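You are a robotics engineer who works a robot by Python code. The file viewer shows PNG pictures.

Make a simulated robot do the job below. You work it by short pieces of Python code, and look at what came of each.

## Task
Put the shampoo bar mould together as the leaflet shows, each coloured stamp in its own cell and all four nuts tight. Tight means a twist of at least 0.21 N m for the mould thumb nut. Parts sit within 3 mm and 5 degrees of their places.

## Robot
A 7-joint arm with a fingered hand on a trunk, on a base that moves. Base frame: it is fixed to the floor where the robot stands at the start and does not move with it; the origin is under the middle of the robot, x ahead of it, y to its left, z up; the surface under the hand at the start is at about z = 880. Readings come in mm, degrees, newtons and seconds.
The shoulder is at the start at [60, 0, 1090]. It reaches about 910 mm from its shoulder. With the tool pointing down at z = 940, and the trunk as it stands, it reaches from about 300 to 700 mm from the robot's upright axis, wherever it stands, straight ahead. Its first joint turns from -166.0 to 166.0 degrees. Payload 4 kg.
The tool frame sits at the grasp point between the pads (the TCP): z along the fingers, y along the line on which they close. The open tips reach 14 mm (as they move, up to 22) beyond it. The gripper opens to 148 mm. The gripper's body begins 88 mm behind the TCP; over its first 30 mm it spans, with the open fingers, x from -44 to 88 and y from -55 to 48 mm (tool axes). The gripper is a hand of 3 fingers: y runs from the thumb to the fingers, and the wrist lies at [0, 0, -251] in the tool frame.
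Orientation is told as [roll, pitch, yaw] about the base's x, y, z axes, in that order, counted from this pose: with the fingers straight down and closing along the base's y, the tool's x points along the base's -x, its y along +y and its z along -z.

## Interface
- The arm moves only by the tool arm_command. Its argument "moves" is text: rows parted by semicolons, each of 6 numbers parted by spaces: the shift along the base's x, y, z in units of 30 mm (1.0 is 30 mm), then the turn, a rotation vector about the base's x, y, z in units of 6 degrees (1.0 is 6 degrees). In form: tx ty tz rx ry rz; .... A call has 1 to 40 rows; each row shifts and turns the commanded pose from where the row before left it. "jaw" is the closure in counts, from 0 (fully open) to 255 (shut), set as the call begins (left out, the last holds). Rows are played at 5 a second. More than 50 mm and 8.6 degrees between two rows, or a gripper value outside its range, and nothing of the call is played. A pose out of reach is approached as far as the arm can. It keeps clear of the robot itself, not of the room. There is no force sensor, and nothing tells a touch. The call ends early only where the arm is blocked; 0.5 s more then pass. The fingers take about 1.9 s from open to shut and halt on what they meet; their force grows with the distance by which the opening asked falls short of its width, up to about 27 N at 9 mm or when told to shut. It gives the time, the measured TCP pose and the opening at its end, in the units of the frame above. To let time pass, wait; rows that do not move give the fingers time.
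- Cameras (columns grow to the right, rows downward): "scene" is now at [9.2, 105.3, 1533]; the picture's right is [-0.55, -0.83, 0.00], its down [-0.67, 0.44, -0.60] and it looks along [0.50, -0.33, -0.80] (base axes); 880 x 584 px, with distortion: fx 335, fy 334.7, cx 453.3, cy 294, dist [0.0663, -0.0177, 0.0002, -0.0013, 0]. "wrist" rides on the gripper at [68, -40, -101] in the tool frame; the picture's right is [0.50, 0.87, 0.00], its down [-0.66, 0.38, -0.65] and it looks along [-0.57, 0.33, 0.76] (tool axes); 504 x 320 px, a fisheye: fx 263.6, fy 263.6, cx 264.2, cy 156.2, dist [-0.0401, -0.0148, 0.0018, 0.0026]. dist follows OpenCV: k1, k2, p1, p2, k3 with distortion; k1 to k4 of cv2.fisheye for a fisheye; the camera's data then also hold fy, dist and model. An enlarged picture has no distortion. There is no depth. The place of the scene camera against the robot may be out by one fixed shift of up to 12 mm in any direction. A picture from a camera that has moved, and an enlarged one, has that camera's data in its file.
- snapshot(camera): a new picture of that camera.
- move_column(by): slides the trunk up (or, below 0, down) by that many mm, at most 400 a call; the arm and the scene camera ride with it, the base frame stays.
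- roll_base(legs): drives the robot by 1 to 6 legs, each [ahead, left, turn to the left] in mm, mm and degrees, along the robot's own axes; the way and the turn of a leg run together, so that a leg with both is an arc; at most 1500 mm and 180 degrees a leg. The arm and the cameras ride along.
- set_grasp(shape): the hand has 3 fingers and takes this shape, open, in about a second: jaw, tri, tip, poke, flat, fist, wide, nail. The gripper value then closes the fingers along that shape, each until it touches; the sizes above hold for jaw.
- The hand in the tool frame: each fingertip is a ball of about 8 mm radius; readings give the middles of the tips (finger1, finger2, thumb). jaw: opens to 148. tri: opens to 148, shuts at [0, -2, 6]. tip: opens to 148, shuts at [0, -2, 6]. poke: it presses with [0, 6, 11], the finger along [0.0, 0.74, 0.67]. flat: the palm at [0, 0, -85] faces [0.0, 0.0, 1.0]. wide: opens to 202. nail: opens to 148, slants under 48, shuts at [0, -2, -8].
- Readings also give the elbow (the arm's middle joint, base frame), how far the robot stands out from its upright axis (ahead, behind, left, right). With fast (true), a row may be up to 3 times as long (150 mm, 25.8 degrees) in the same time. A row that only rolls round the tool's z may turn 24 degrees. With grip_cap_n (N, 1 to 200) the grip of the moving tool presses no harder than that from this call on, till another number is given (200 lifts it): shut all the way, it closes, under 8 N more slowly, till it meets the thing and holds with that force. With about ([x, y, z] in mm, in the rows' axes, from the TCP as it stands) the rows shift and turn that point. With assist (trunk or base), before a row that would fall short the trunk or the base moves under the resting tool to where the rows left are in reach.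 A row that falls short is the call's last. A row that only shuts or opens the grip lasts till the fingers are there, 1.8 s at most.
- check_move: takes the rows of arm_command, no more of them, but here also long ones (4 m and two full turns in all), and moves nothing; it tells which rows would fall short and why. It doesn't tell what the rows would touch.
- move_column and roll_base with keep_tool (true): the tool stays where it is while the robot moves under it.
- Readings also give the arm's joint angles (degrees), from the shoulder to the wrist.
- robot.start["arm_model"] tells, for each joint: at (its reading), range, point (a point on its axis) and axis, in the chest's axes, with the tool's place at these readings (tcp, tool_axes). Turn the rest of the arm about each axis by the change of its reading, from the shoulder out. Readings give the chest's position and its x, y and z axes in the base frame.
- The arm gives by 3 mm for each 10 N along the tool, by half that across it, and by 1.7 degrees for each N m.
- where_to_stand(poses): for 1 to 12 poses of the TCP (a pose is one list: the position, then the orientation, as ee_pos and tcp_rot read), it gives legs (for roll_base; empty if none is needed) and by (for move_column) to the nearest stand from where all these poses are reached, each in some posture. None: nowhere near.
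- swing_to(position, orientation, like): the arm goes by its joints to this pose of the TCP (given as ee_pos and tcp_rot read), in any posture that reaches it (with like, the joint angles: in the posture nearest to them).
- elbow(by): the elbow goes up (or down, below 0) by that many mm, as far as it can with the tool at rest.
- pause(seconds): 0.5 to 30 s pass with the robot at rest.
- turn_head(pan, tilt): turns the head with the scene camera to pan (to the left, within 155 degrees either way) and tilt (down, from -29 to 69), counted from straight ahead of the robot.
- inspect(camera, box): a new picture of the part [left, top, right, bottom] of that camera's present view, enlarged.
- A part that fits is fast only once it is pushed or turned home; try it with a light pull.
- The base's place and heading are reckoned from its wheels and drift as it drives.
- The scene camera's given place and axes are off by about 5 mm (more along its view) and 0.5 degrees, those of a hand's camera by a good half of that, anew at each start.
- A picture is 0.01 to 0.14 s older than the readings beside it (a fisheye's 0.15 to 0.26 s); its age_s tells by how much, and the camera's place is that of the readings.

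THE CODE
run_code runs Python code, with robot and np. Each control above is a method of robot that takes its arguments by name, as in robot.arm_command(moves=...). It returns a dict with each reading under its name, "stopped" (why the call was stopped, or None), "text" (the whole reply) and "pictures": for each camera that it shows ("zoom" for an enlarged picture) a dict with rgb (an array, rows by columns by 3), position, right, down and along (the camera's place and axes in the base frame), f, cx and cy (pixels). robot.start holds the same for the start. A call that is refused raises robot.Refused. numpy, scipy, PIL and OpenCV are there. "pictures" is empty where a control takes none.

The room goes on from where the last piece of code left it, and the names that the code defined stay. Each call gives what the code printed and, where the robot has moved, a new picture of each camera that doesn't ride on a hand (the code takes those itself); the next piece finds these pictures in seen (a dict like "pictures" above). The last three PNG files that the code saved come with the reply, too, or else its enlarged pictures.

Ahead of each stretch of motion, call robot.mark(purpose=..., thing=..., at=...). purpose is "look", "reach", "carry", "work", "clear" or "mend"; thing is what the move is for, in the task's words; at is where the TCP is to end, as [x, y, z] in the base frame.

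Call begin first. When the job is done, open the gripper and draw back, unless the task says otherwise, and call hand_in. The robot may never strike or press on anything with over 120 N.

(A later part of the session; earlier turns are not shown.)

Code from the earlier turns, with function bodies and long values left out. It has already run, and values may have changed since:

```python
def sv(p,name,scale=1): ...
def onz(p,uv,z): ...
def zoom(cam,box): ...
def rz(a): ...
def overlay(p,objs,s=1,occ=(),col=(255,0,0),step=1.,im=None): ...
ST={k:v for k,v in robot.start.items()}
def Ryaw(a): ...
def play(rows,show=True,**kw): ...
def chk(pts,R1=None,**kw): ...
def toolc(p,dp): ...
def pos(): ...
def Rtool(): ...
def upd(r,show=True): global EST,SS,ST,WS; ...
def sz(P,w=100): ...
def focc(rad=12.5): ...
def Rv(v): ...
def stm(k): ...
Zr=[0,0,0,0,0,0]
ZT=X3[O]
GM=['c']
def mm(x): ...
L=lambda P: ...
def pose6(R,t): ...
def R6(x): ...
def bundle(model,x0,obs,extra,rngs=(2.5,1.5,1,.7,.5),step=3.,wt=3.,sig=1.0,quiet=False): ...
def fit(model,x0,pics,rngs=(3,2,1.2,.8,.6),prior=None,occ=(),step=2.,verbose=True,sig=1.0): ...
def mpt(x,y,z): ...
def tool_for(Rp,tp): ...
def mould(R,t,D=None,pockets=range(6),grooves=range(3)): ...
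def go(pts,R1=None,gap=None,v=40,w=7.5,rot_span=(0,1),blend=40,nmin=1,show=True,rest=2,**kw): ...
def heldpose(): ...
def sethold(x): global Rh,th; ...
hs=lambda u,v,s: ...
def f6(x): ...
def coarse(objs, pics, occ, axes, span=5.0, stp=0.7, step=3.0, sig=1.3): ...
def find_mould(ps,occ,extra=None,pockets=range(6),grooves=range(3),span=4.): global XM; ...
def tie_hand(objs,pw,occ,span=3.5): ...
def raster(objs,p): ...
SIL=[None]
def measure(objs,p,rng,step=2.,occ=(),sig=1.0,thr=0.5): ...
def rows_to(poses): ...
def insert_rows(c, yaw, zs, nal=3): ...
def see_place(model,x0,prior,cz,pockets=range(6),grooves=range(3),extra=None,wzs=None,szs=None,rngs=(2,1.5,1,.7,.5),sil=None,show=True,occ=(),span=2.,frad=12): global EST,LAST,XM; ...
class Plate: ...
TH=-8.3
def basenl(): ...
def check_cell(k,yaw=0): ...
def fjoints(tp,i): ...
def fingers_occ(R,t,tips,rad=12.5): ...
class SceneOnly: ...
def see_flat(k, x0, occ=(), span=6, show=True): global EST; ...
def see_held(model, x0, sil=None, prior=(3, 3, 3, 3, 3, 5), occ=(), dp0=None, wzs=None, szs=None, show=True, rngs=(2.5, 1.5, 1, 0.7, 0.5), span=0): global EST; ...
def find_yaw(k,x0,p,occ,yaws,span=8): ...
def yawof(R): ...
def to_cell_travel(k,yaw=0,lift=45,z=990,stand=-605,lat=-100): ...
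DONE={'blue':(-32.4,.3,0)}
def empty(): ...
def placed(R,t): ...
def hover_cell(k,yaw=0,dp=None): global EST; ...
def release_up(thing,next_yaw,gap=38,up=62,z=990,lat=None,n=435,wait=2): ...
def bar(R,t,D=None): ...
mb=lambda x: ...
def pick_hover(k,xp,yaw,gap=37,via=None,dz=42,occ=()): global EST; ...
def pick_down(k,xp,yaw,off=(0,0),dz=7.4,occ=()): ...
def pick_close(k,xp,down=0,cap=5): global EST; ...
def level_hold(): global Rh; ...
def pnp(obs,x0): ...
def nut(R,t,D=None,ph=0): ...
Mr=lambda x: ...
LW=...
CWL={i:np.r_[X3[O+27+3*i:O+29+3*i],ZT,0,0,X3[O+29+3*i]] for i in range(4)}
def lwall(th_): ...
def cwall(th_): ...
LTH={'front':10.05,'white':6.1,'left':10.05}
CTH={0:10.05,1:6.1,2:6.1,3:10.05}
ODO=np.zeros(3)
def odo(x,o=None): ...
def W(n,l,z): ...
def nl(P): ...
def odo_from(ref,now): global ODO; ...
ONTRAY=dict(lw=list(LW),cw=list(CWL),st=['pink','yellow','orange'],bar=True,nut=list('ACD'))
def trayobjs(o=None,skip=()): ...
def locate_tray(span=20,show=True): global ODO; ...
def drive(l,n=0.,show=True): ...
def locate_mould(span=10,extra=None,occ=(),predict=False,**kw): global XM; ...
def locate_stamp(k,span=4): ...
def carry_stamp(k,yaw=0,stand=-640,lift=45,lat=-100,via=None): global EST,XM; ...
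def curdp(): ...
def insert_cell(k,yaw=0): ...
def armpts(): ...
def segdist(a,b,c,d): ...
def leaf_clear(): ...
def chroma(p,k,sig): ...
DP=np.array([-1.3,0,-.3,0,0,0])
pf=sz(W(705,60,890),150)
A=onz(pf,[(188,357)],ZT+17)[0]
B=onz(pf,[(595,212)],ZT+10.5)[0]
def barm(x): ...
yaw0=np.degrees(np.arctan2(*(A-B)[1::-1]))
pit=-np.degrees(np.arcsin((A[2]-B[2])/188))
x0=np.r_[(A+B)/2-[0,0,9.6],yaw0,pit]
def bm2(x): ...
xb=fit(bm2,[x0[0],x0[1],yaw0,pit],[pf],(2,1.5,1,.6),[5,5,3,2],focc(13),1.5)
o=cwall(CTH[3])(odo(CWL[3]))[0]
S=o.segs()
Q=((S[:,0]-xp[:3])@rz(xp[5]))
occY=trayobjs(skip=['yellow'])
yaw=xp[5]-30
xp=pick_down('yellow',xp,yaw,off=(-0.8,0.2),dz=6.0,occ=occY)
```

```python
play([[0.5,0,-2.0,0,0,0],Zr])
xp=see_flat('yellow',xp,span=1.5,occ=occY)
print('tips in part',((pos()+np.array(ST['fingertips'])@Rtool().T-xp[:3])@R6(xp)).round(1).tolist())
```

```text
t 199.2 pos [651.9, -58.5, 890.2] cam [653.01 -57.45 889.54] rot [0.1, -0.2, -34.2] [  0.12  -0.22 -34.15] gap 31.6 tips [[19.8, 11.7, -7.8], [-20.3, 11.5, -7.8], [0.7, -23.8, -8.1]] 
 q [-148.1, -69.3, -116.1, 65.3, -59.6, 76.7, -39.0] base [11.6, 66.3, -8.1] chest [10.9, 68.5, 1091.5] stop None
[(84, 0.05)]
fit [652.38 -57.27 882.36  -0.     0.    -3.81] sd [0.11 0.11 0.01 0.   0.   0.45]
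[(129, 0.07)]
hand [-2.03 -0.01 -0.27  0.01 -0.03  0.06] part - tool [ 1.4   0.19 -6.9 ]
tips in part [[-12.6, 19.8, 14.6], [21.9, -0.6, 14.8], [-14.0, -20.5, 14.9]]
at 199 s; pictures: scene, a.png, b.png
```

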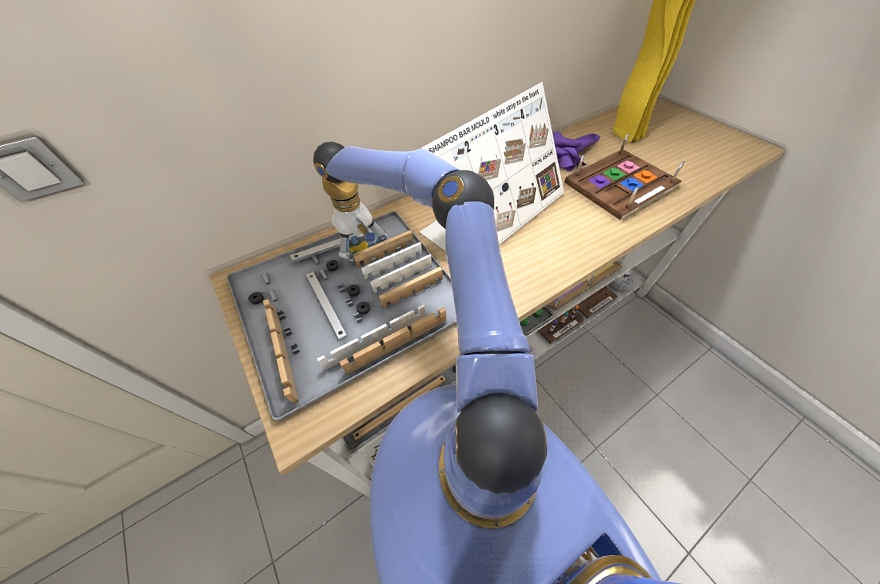

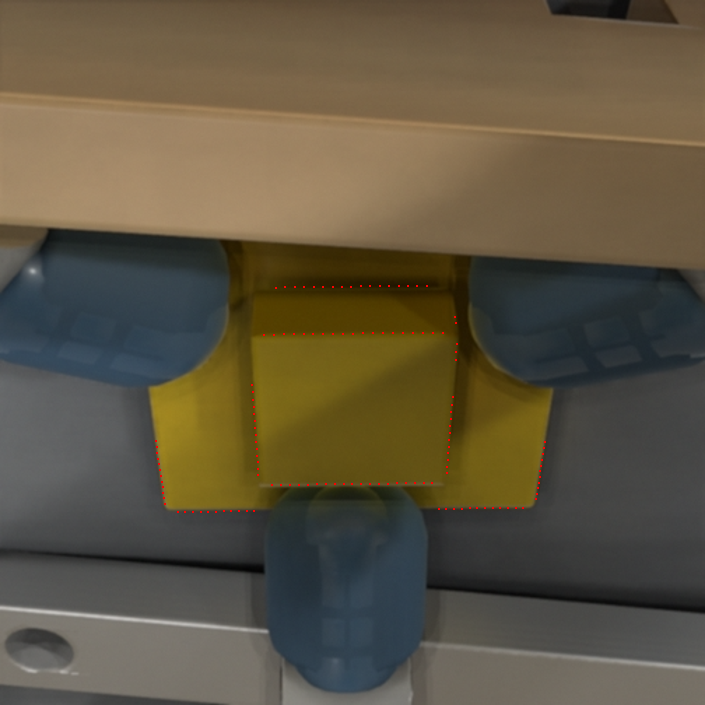

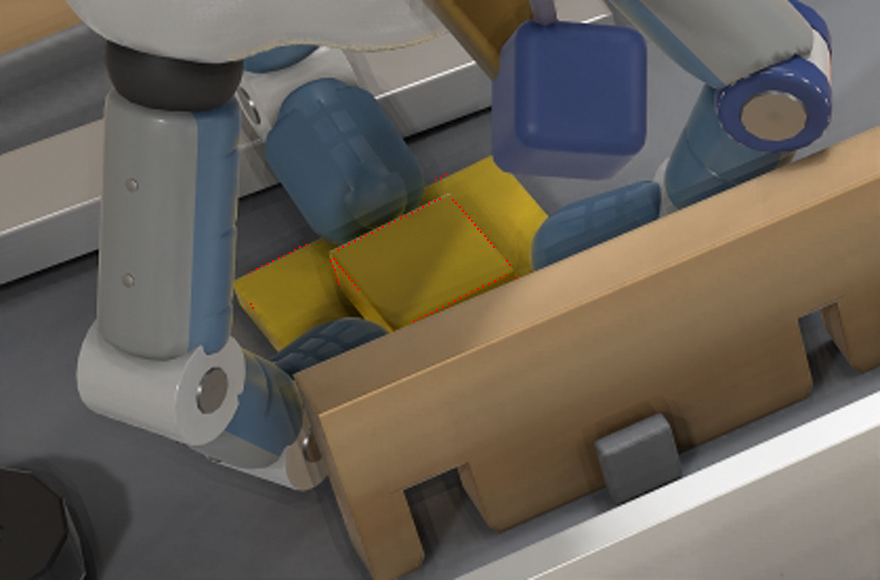

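```python
play([[0,0,1.5,0,0,0],Zr,Zr,Zr],jaw=255,grip_cap_n=4)
xs=see_held(stm('yellow'),xp,'yellow',prior=(3,3,.3,.5,.5,5),dp0=DP,occ=occY)
```

```text
t 200.5 pos [651.9, -58.6, 890.4] cam [652.32 -57.33 889.02] rot [-0.1, 0.2, -34.1] [ -0.12   0.16 -34.15] gap 24.4 tips [[16.9, 10.0, -9.3], [-16.1, 8.6, -9.9], [-0.8, -19.9, -9.1]] 
 q [-148.5, -69.4, -116.2, 64.5, -59.5, 77.5, -39.3] base [11.6, 66.3, -8.1] chest [11.2, 68.4, 1091.4] stop None
[(94, 0.05), (53, 0.07)]
part [651.81 -58.01 882.5    0.38  -0.26  -4.84] hand [-0.52 -0.73 -0.58 -0.01 -0.   -0.  ] in tool [-0.    0.06  5.93] tips in part [[-9.8, 17.1, 15.2], [18.3, -0.3, 15.7], [-9.0, -17.7, 15.2]]
at 200 s; pictures: scene, a.png, b.png
```

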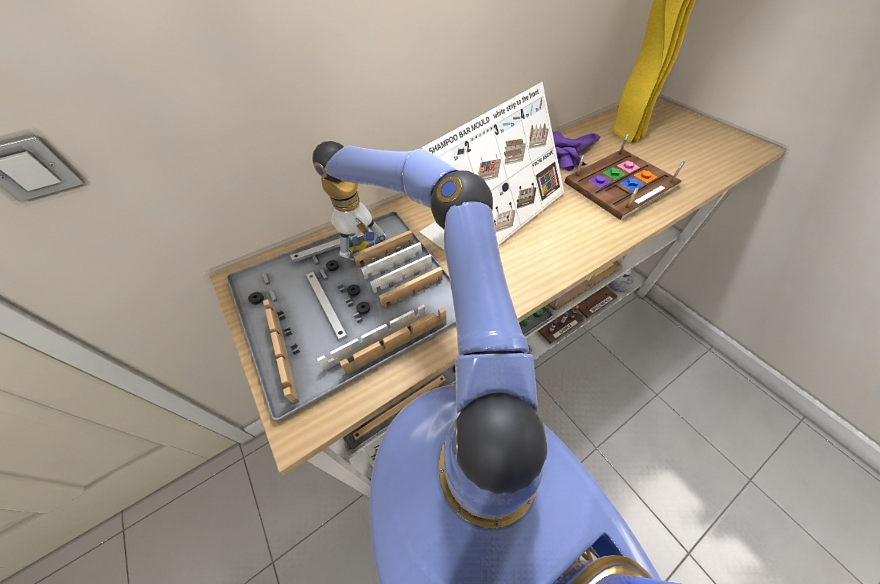

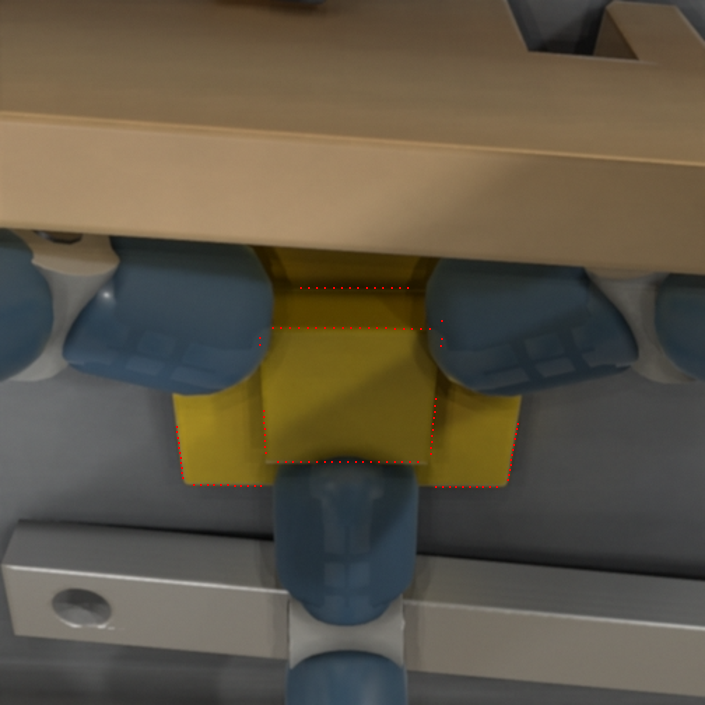

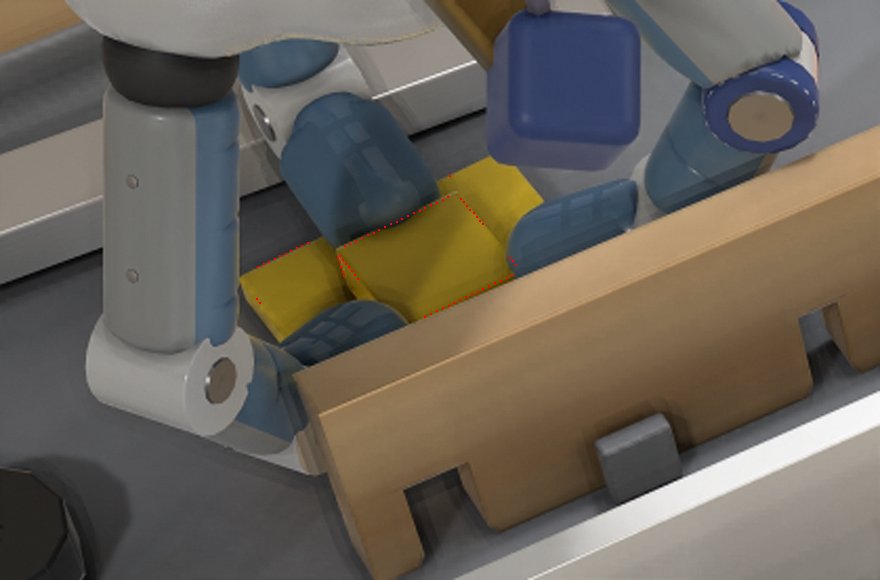

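```python
ONTRAY['st'].remove('yellow')
robot.mark(purpose='carry',thing='yellow stamp',at=list(map(float,pos()+[0,0,50])))
play([[0,0,d,0,0,0] for d in (3,6,8,10,10,8,5)]+[Zr,Zr])
EST=toolc(WS,DP);xs=see_held(stm('yellow'),heldpose(),'yellow',dp0=DP,prior=(2,2,1.5,1.5,1.5,3),occ=occY)
```

```text
t 202.4 pos [652.5, -57.5, 939.5] cam [652.95 -56.77 938.82] rot [-0.1, 0.3, -34.1] [ -0.24   0.26 -34.2 ] gap 24.6 tips [[16.9, 9.8, -8.0], [-17.0, 10.0, -9.6], [-0.8, -19.9, -9.1]] 
 q [-148.7, -66.0, -113.9, 62.1, -57.4, 82.5, -40.7] base [11.6, 66.3, -8.1] chest [11.4, 68.4, 1091.4] stop None
[(177, 0.09), (165, 0.03)]
part [651.43 -57.6  931.71  -0.7    1.12  -4.56] hand [-2.12 -0.63 -0.11  0.   -0.02 -0.01] in tool [-0.64  0.19  7.  ] tips in part [[-10.7, 16.8, 15.1], [18.9, 0.2, 16.9], [-10.0, -17.7, 15.8]]
at 202 s; pictures: scene, a.png, b.png
```

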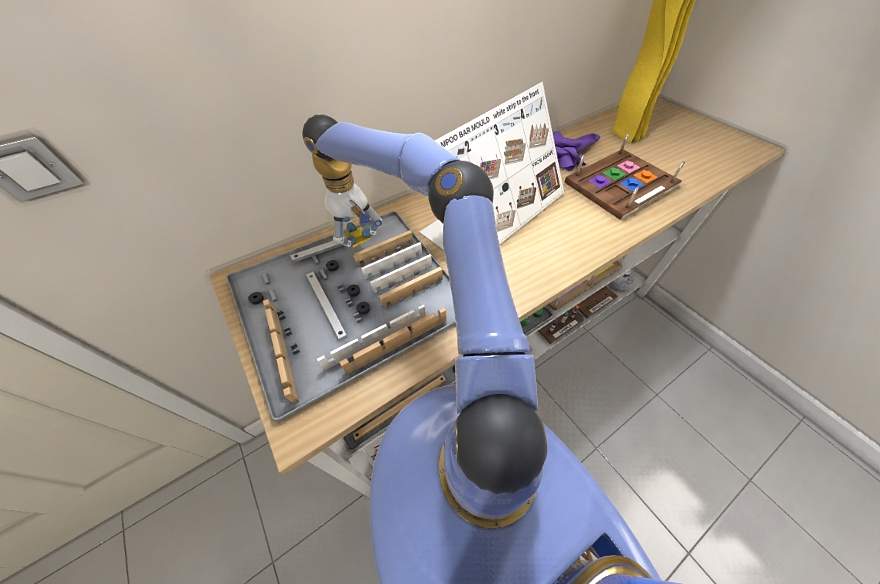

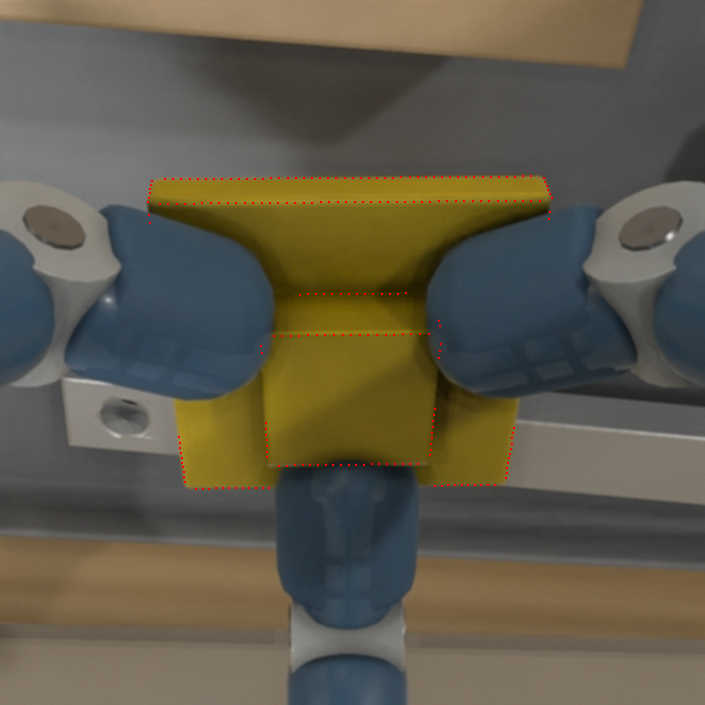

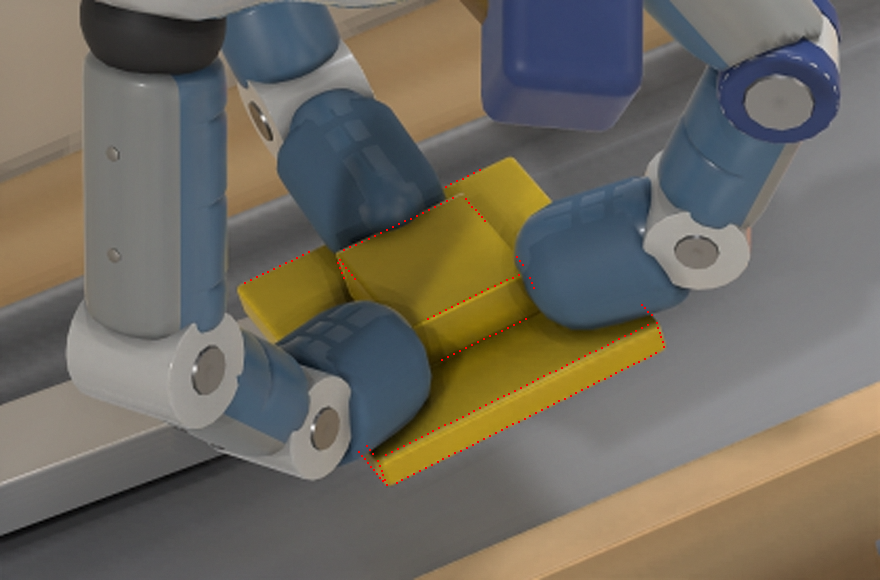

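```python
xs=carry_stamp('yellow',yaw=90,stand=-610,lift=25)
```

```text
24.6 [[17.3, 10.3, -8.7], [-16.8, 9.3, -8.9], [-0.8, -19.9, -9.1]] [-103.3, -59.3, -83.2, 115.4, -59.3, 82.7, -113.0]
t 211.5 pos [340.3, -740.2, 993.1] cam [ 340.31 -739.59  992.85] rot [0.2, -0.1, 54.1] [ 0.22 -0.   54.17] gap 23.8 tips [[17.3, 10.3, -8.7], [-16.2, 10.0, -8.1], [-0.8, -19.9, -9.1]] 
 q [-103.3, -59.3, -83.3, 115.4, -59.3, 82.7, -113.0] base [-79.0, -595.2, -7.2] chest [-75.7, -590.8, 1092.0] stop None
mould [ 360.2  -814.13  899.19   -6.95] drift [-2.65  1.62  1.21] robot at [   0.64 -596.91]
[(171, 0.1), (172, 0.07)]
part [ 340.36 -738.22  984.72   -2.31    0.61   83.16] hand [-0.48  0.44 -0.1   0.02  0.01 -0.03] in tool [-1.06  0.09  8.04] tips in part [[-11.8, 17.9, 16.2], [17.3, 1.4, 16.9], [-10.7, -17.3, 16.7]]
at 211 s; pictures: scene, c.png, a.png, b.png
```

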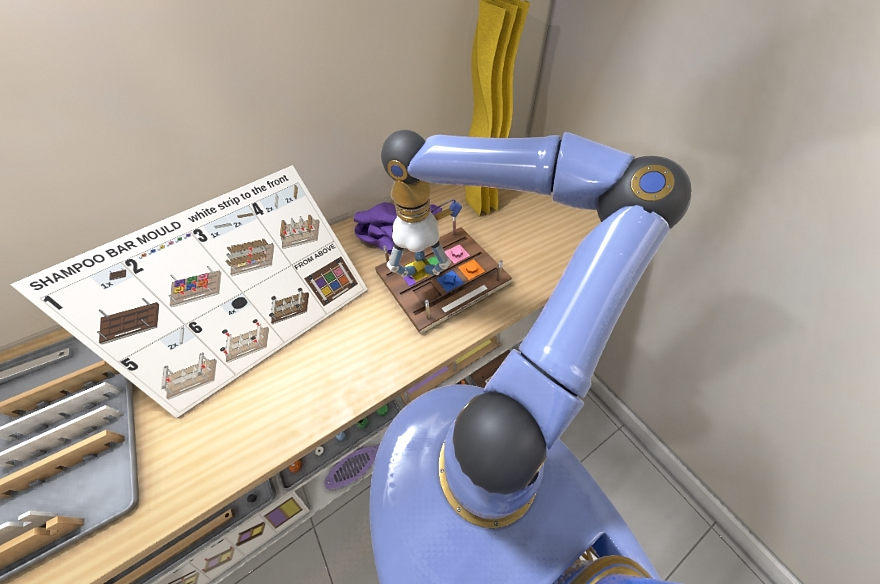

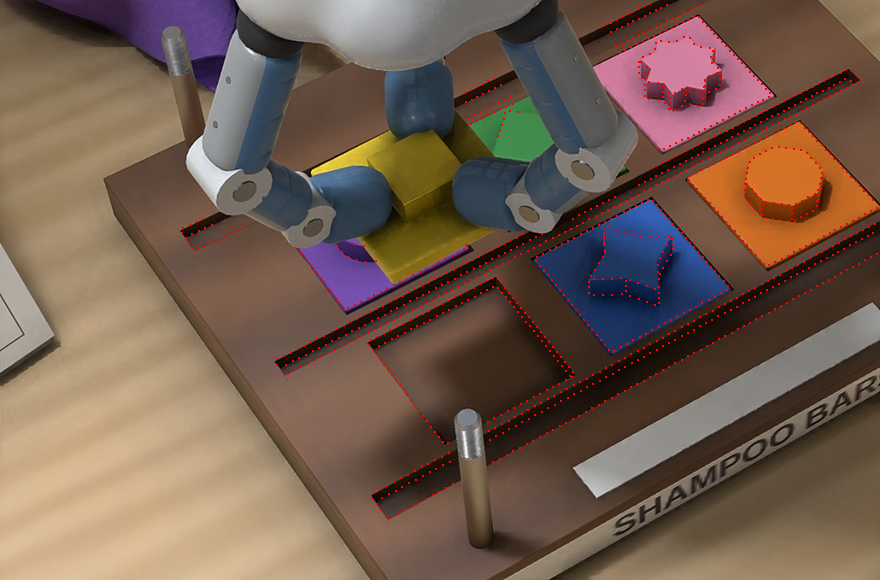

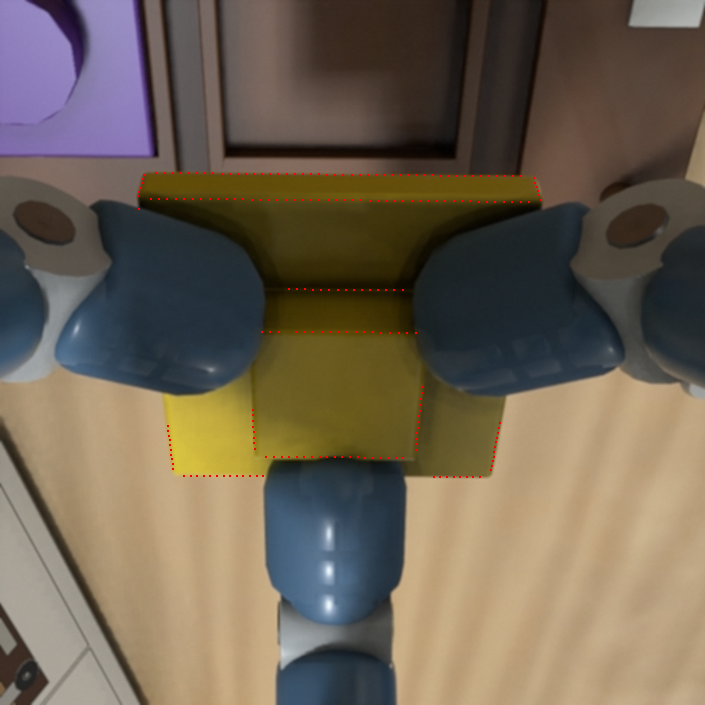

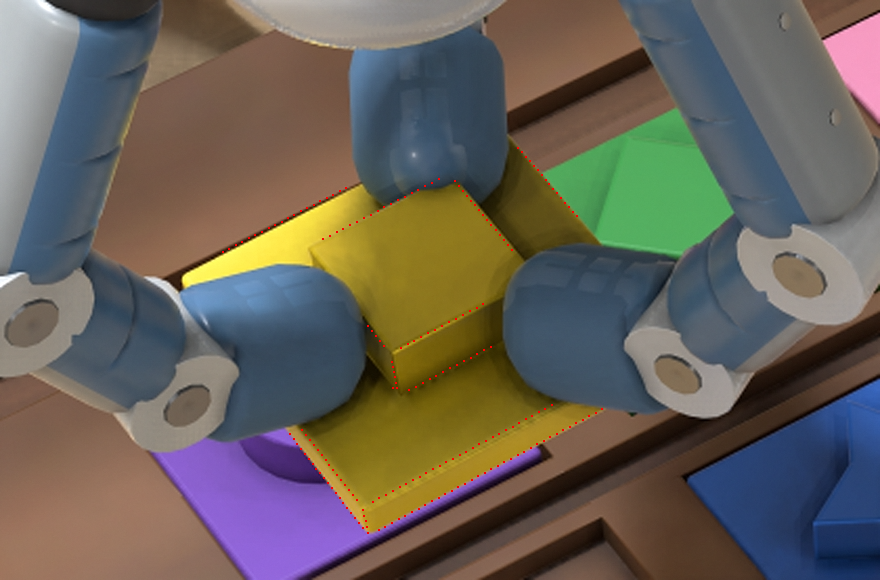

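```python
level_hold();x,rel=hover_cell('yellow',90,dp=curdp())
```

```text
t 213.3 pos [336.9, -748.4, 914.6] cam [ 337.13 -747.88  914.  ] rot [0.8, -1.0, 54.3] [ 0.7  -1.   54.25] gap 24.2 tips [[17.3, 10.3, -8.7], [-16.6, 8.5, -8.7], [-0.8, -19.9, -9.1]] 
 q [-103.6, -64.6, -92.8, 120.0, -67.8, 74.7, -111.6] base [-79.0, -595.0, -7.2] chest [-75.8, -590.6, 1092.0] stop None
[(150, 0.13), (164, 0.11)]
fit [ 336.39 -747.42  905.51    1.45   -0.27   82.87] sd [0.07 0.04 0.07 0.17 0.16 0.13]
mould [ 360.04 -814.2   899.16   -6.95] hand [-1.97 -0.71 -0.49  0.17 -0.26 -0.12] 
in mould frame [-31.56  63.43   6.35   1.47  -0.1   89.82]
in tool [-1.49 -0.39  8.03] error [ 0.44 -0.57]
at 213 s; pictures: scene, a.png, b.png
```

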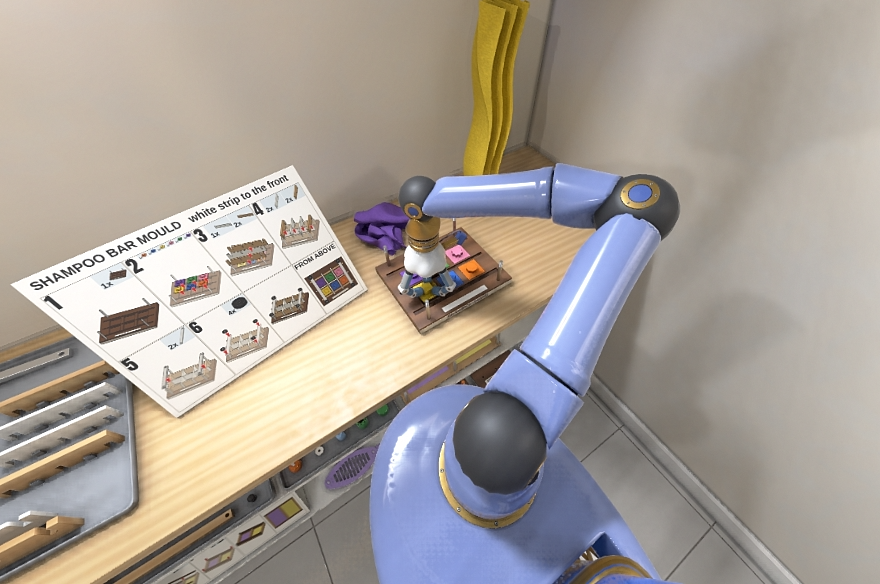

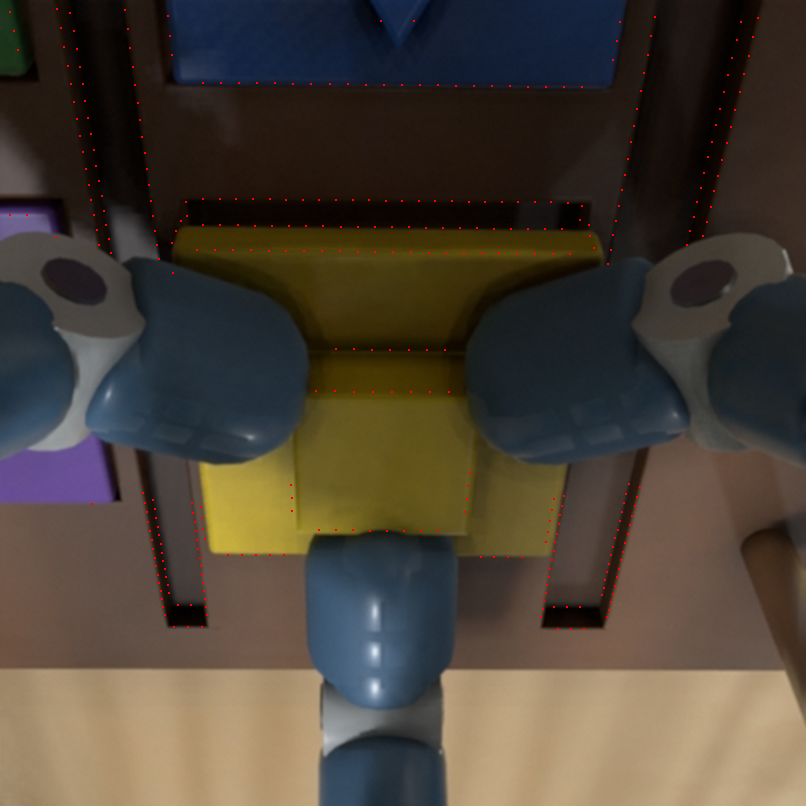

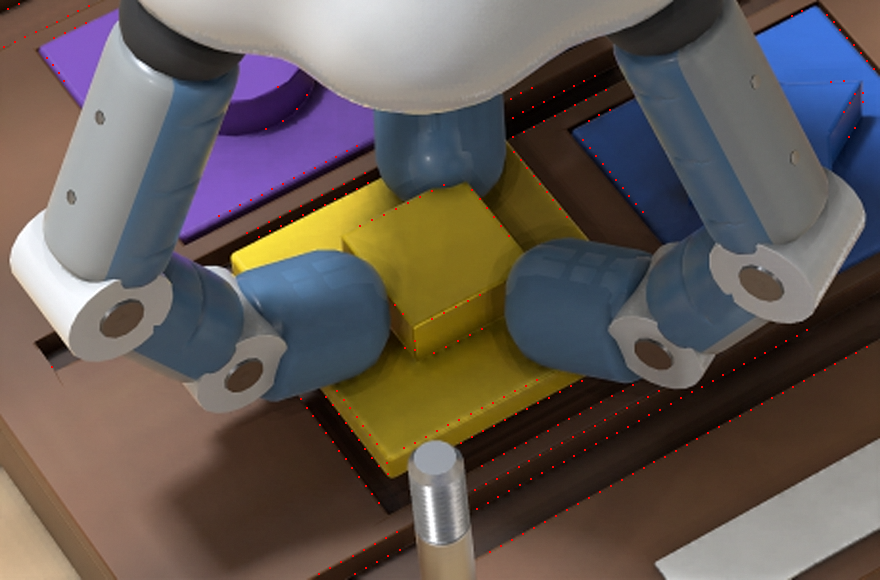

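```python
level_hold();x,rel=insert_cell('yellow',90)
```

```text
t 215.2 pos [336.4, -747.5, 903.0] cam [ 336.14 -747.12  901.86] rot [0.2, -0.6, 54.2] [ 0.15 -0.38 54.21] gap 24.2 tips [[17.3, 10.3, -8.7], [-16.6, 8.5, -8.7], [-0.8, -19.9, -9.1]] 
 q [-104.3, -64.8, -94.4, 120.9, -69.6, 73.4, -110.2] base [-79.0, -595.0, -7.2] chest [-75.8, -590.7, 1092.0] stop None
[(126, 0.2), (117, 0.09)]
fit [ 335.99 -746.4   894.1     0.73   -0.35   82.92] sd [0.07 0.05 0.08 0.22 0.21 0.19]
mould [ 360.11 -814.22  899.1    -6.92] hand [-1.06 -0.43  0.06  0.19 -0.28 -0.03] 
in mould frame [-32.12  64.42  -5.     0.77  -0.26  89.84]
error [-0.12  0.42]
at 215 s; pictures: scene, a.png, b.png
```

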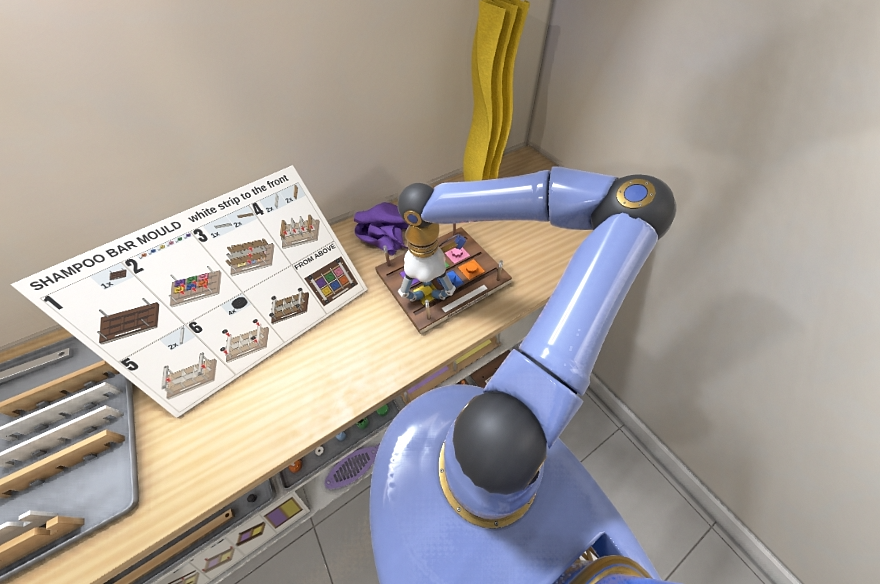

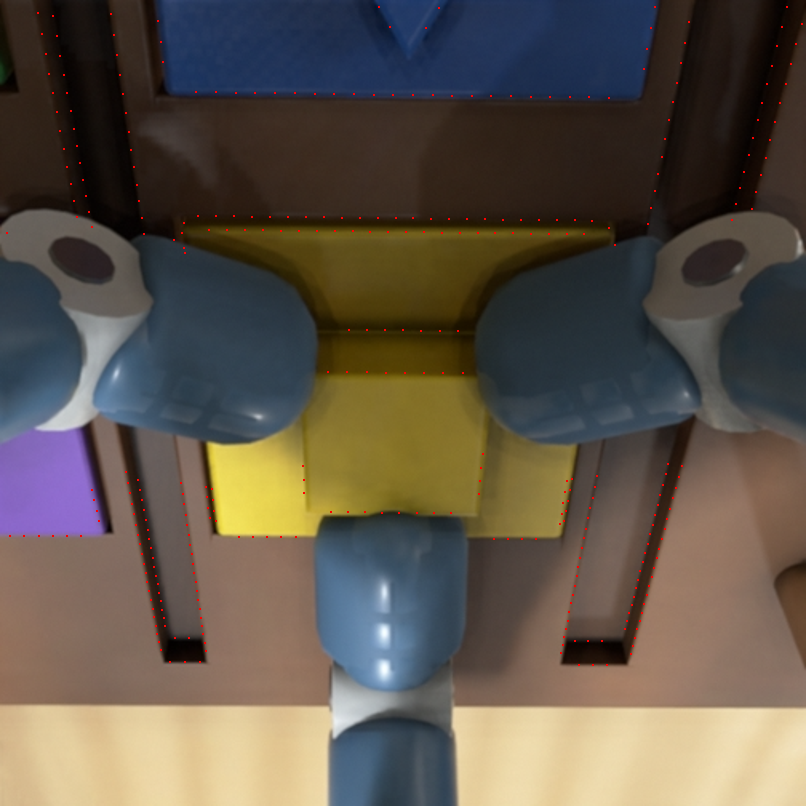

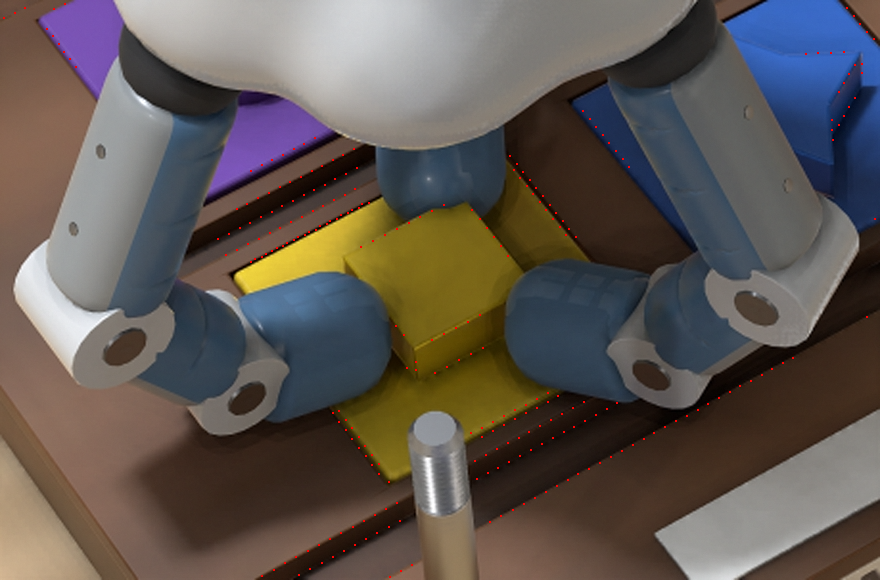

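```python
release_up('yellow stamp',LW['white'][5]+ODO[2],gap=38,up=66,z=1000,lat=-100)
locate_mould(span=1.5,pockets=[],extra=placed)
x=check_cell('yellow',0);DONE['yellow']=tuple(x[[0,1,3]])
sv(sz(mpt(0,0,0),150),'b.png')
```

```text
t 219.0 pos [343.7, -744.2, 1001.3] cam [ 343.97 -744.83 1000.64] rot [0.2, 0.0, 81.0] [ 0.09  0.02 81.12] gap 37.1 tips [[23.3, 12.2, -7.2], [-23.4, 13.3, -7.9], [0.3, -25.8, -7.7]] 
 q [-104.2, -63.2, -80.2, 113.9, -61.6, 87.7, -138.7] base [-79.0, -595.0, -7.2] chest [-76.5, -590.8, 1092.0] stop None
mould [ 360.22 -814.36  899.02   -6.95] drift [-2.6   1.41  1.21] robot at [  -0.21 -596.8 ]
[(308, 0.12)]
fit [-32.14  63.65  -4.99   0.25] sd [0.21 0.11 0.29 0.13]
at 219 s; pictures: scene, c.png, a.png, b.png
```

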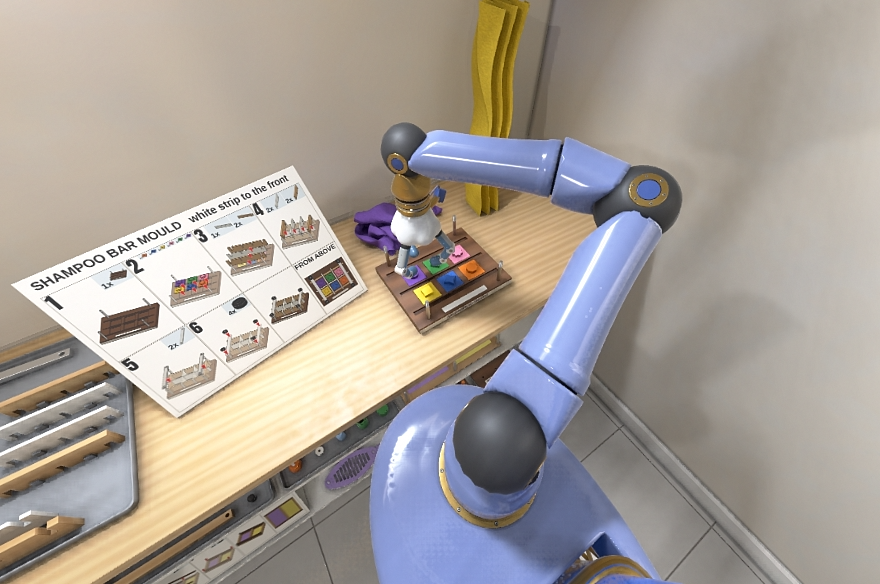

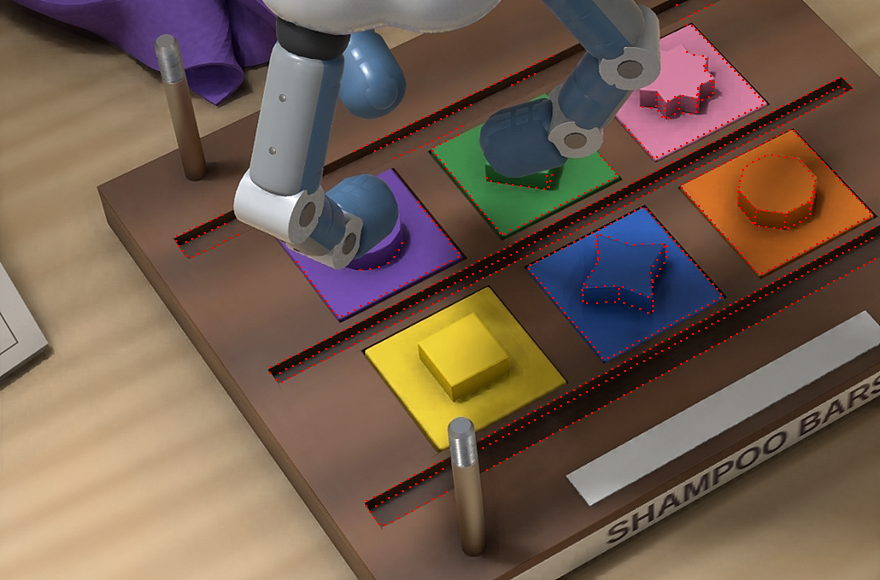

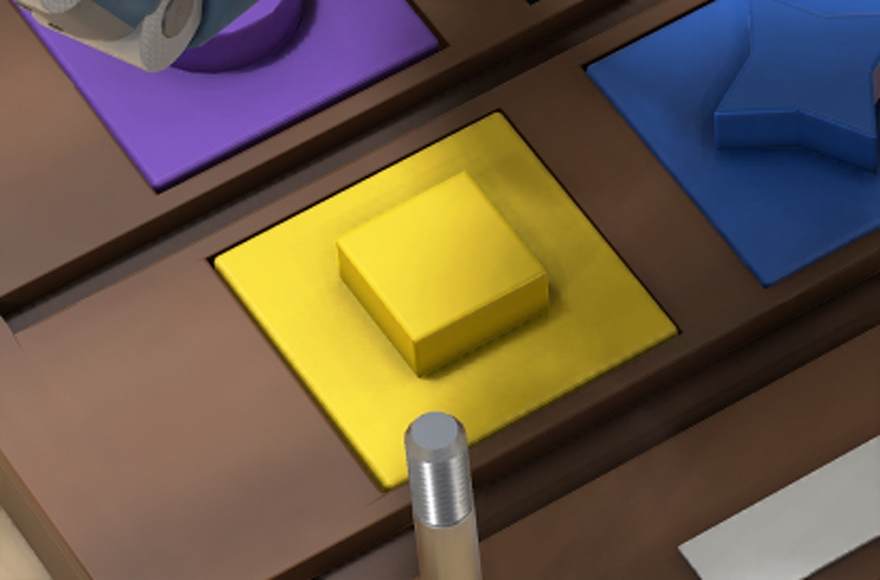

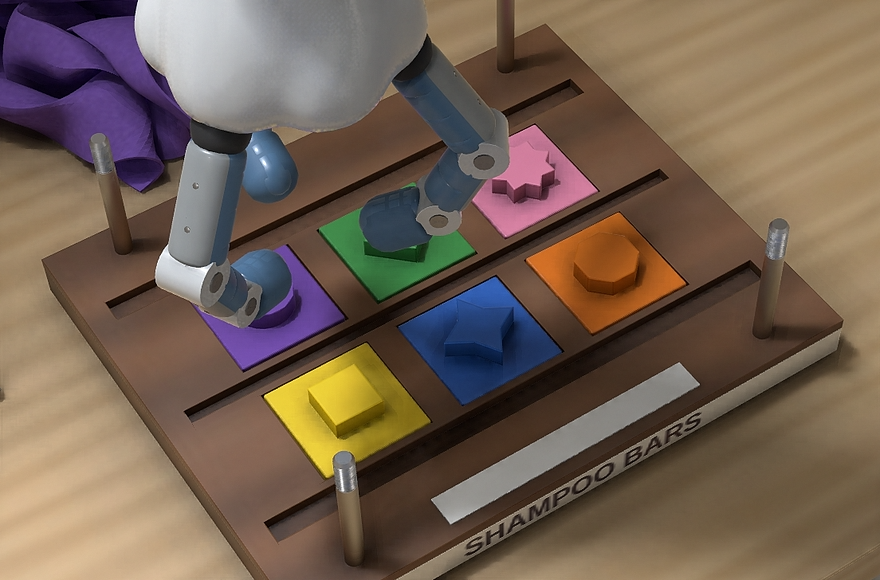

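```python
sv(zoom('scene',[190,175,340,285]),'a.png');sv(zoom('scene',[130,280,290,400]),'b.png');sv(zoom('scene',[255,235,375,335]),'c.png')
```

```text
at 219 s; pictures: a.png, b.png, c.png
```

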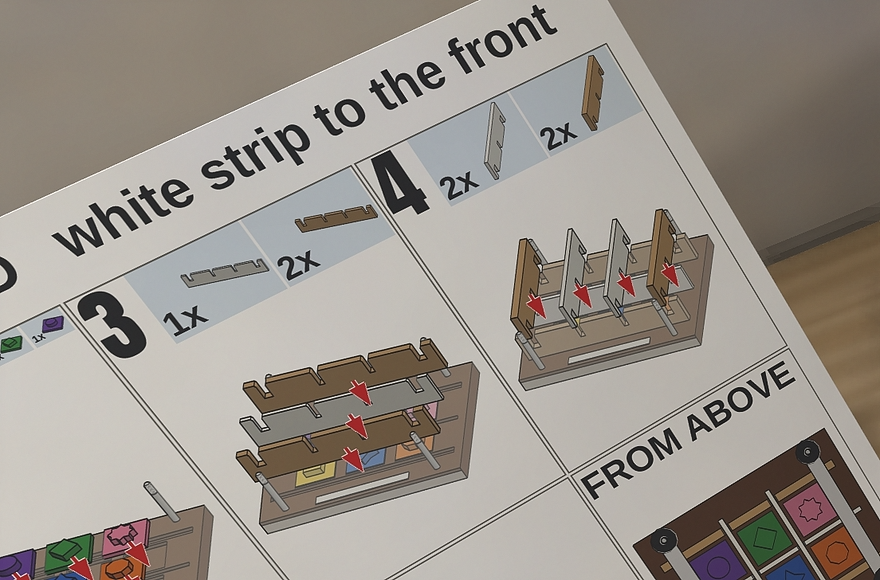

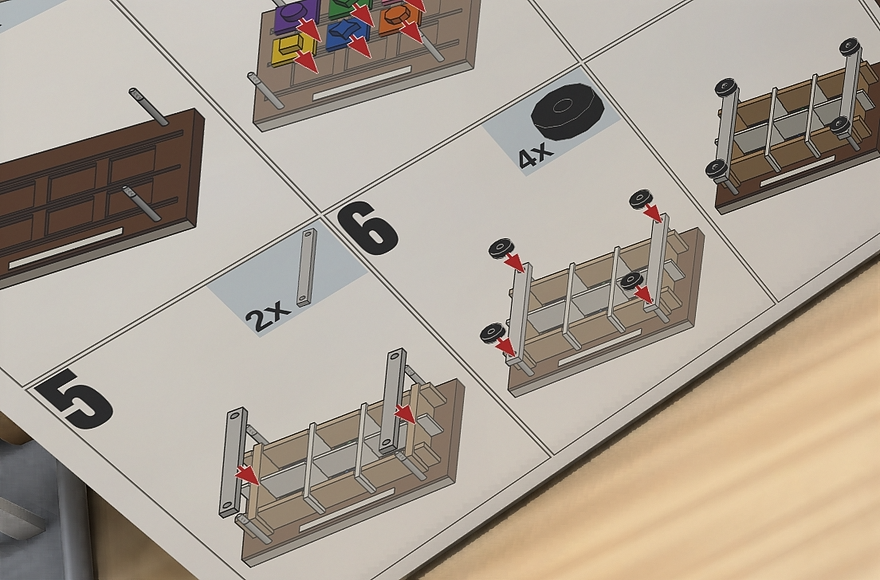

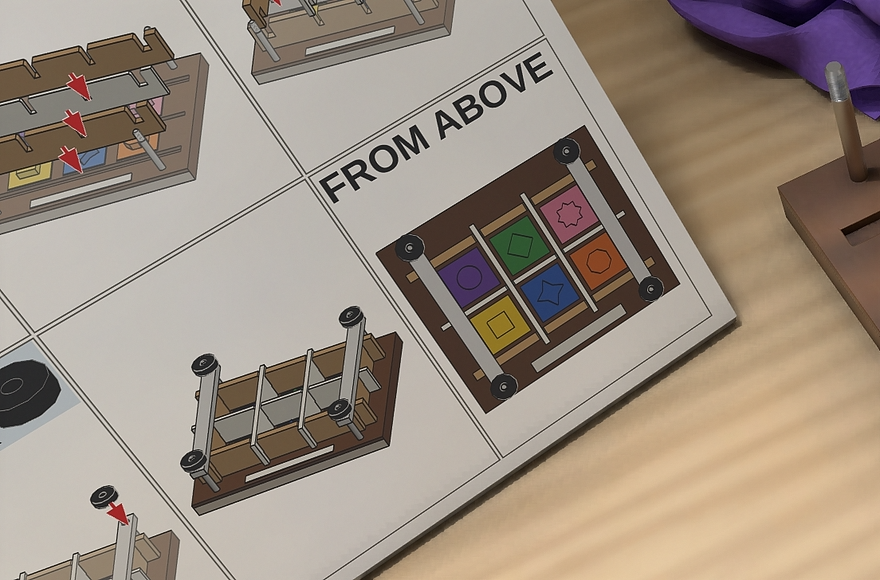

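```python
xw=odo(LW['white'])
robot.mark(purpose='reach',thing='white long wall',at=list(map(float,xw[:3]+[0,0,44])))
drive(150);locate_tray()
```

```text
t 223.7 pos [435.4, 3.6, 1000.8] cam [ 435.38    3.82 1001.34] rot [0.2, 0.1, 81.5] [ 0.28  0.13 81.53] gap 37.1 tips [[23.3, 12.2, -7.2], [-23.4, 13.3, -7.9], [0.3, -25.8, -7.7]] 
 q [-104.2, -63.2, -80.2, 114.0, -61.6, 87.7, -138.5] base [11.7, 152.1, -6.8] chest [14.1, 152.8, 1092.2] stop None
drift [-7.83  5.36  1.52] robot at [  4.38 149.  ] heading -0.02436128068516452
at 224 s; pictures: scene, c.png
```

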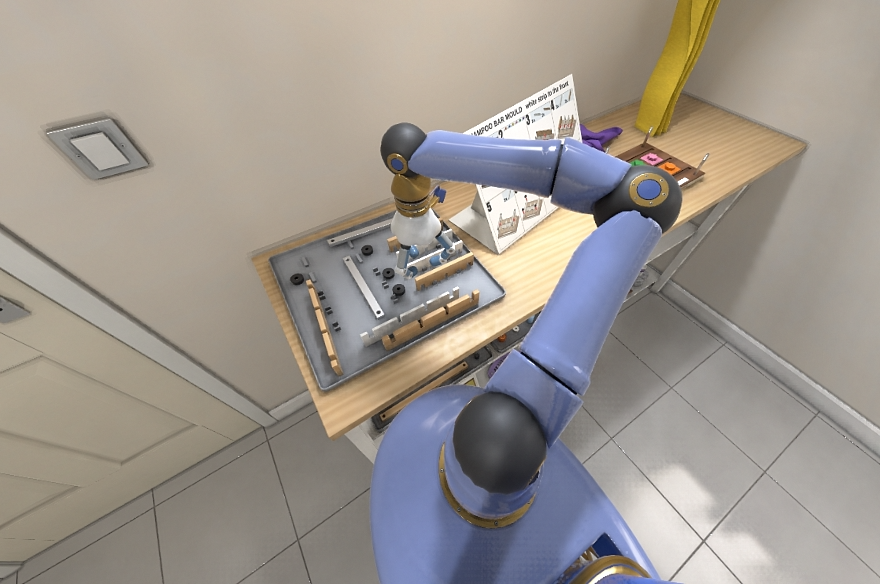

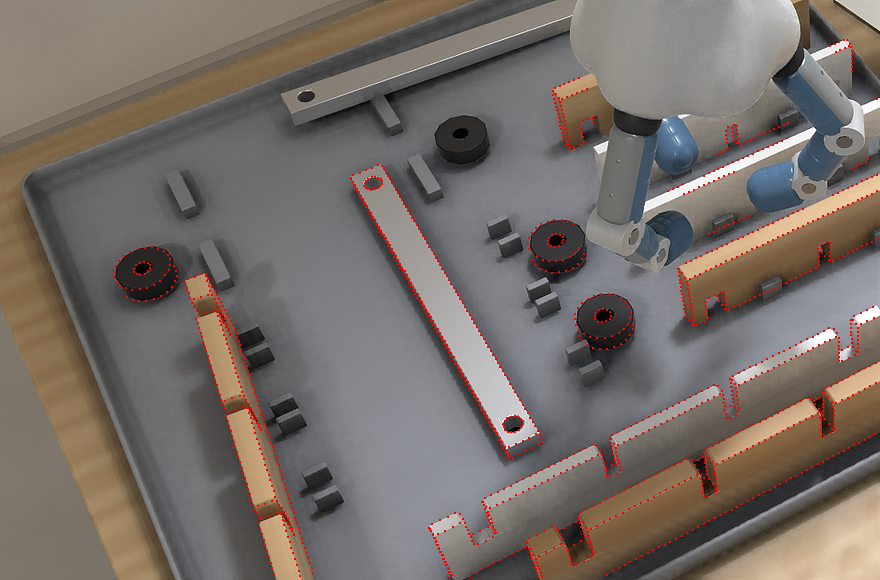

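```python
def wpt(x,a,b=0,c=0): return x[:3]+R6(x)@np.array([a,b,c],float)
xw=odo(LW['white']);xf=odo(LW['front'])
ps=[sz(wpt(xw,a,0,25),62) for a in (85,0,-95)]
GM[0]='h';SIL[0]=None
two=lambda y:lwall(LTH['white'])([y[0],y[1],ZT,0,0,y[2]])+lwall(LTH['front'])([y[3],y[4],ZT,0,0,y[5]])
y=fit(two,np.r_[xw[[0,1,5]],xf[[0,1,5]]],ps,(1.5,1,.6,.5),[3,3,1,3,3,1],focc(13),1.5)
print(y-np.r_[xw[[0,1,5]],xf[[0,1,5]]])
xw=np.array([y[0],y[1],ZT,0,0,y[2]]);xf=np.array([y[3],y[4],ZT,0,0,y[5]]);print((xf[:3]-xw[:3])@R6(xw))
for p,n_ in zip(ps,'abc'): overlay(p,two(y),1,step=2.5).save(n_+'.png')
```

```text
[(527, 0.08), (545, 0.08), (560, 0.09)]
fit [395.24  65.3   81.3  359.13  36.61  81.29] sd [0.02 0.02 0.02 0.02 0.03 0.02]
[-0.34  0.17 -0.05 -0.28  0.12 -0.04]
[-33.82  31.35   0.  ]
at 224 s; pictures: a.png, b.png, c.png
```

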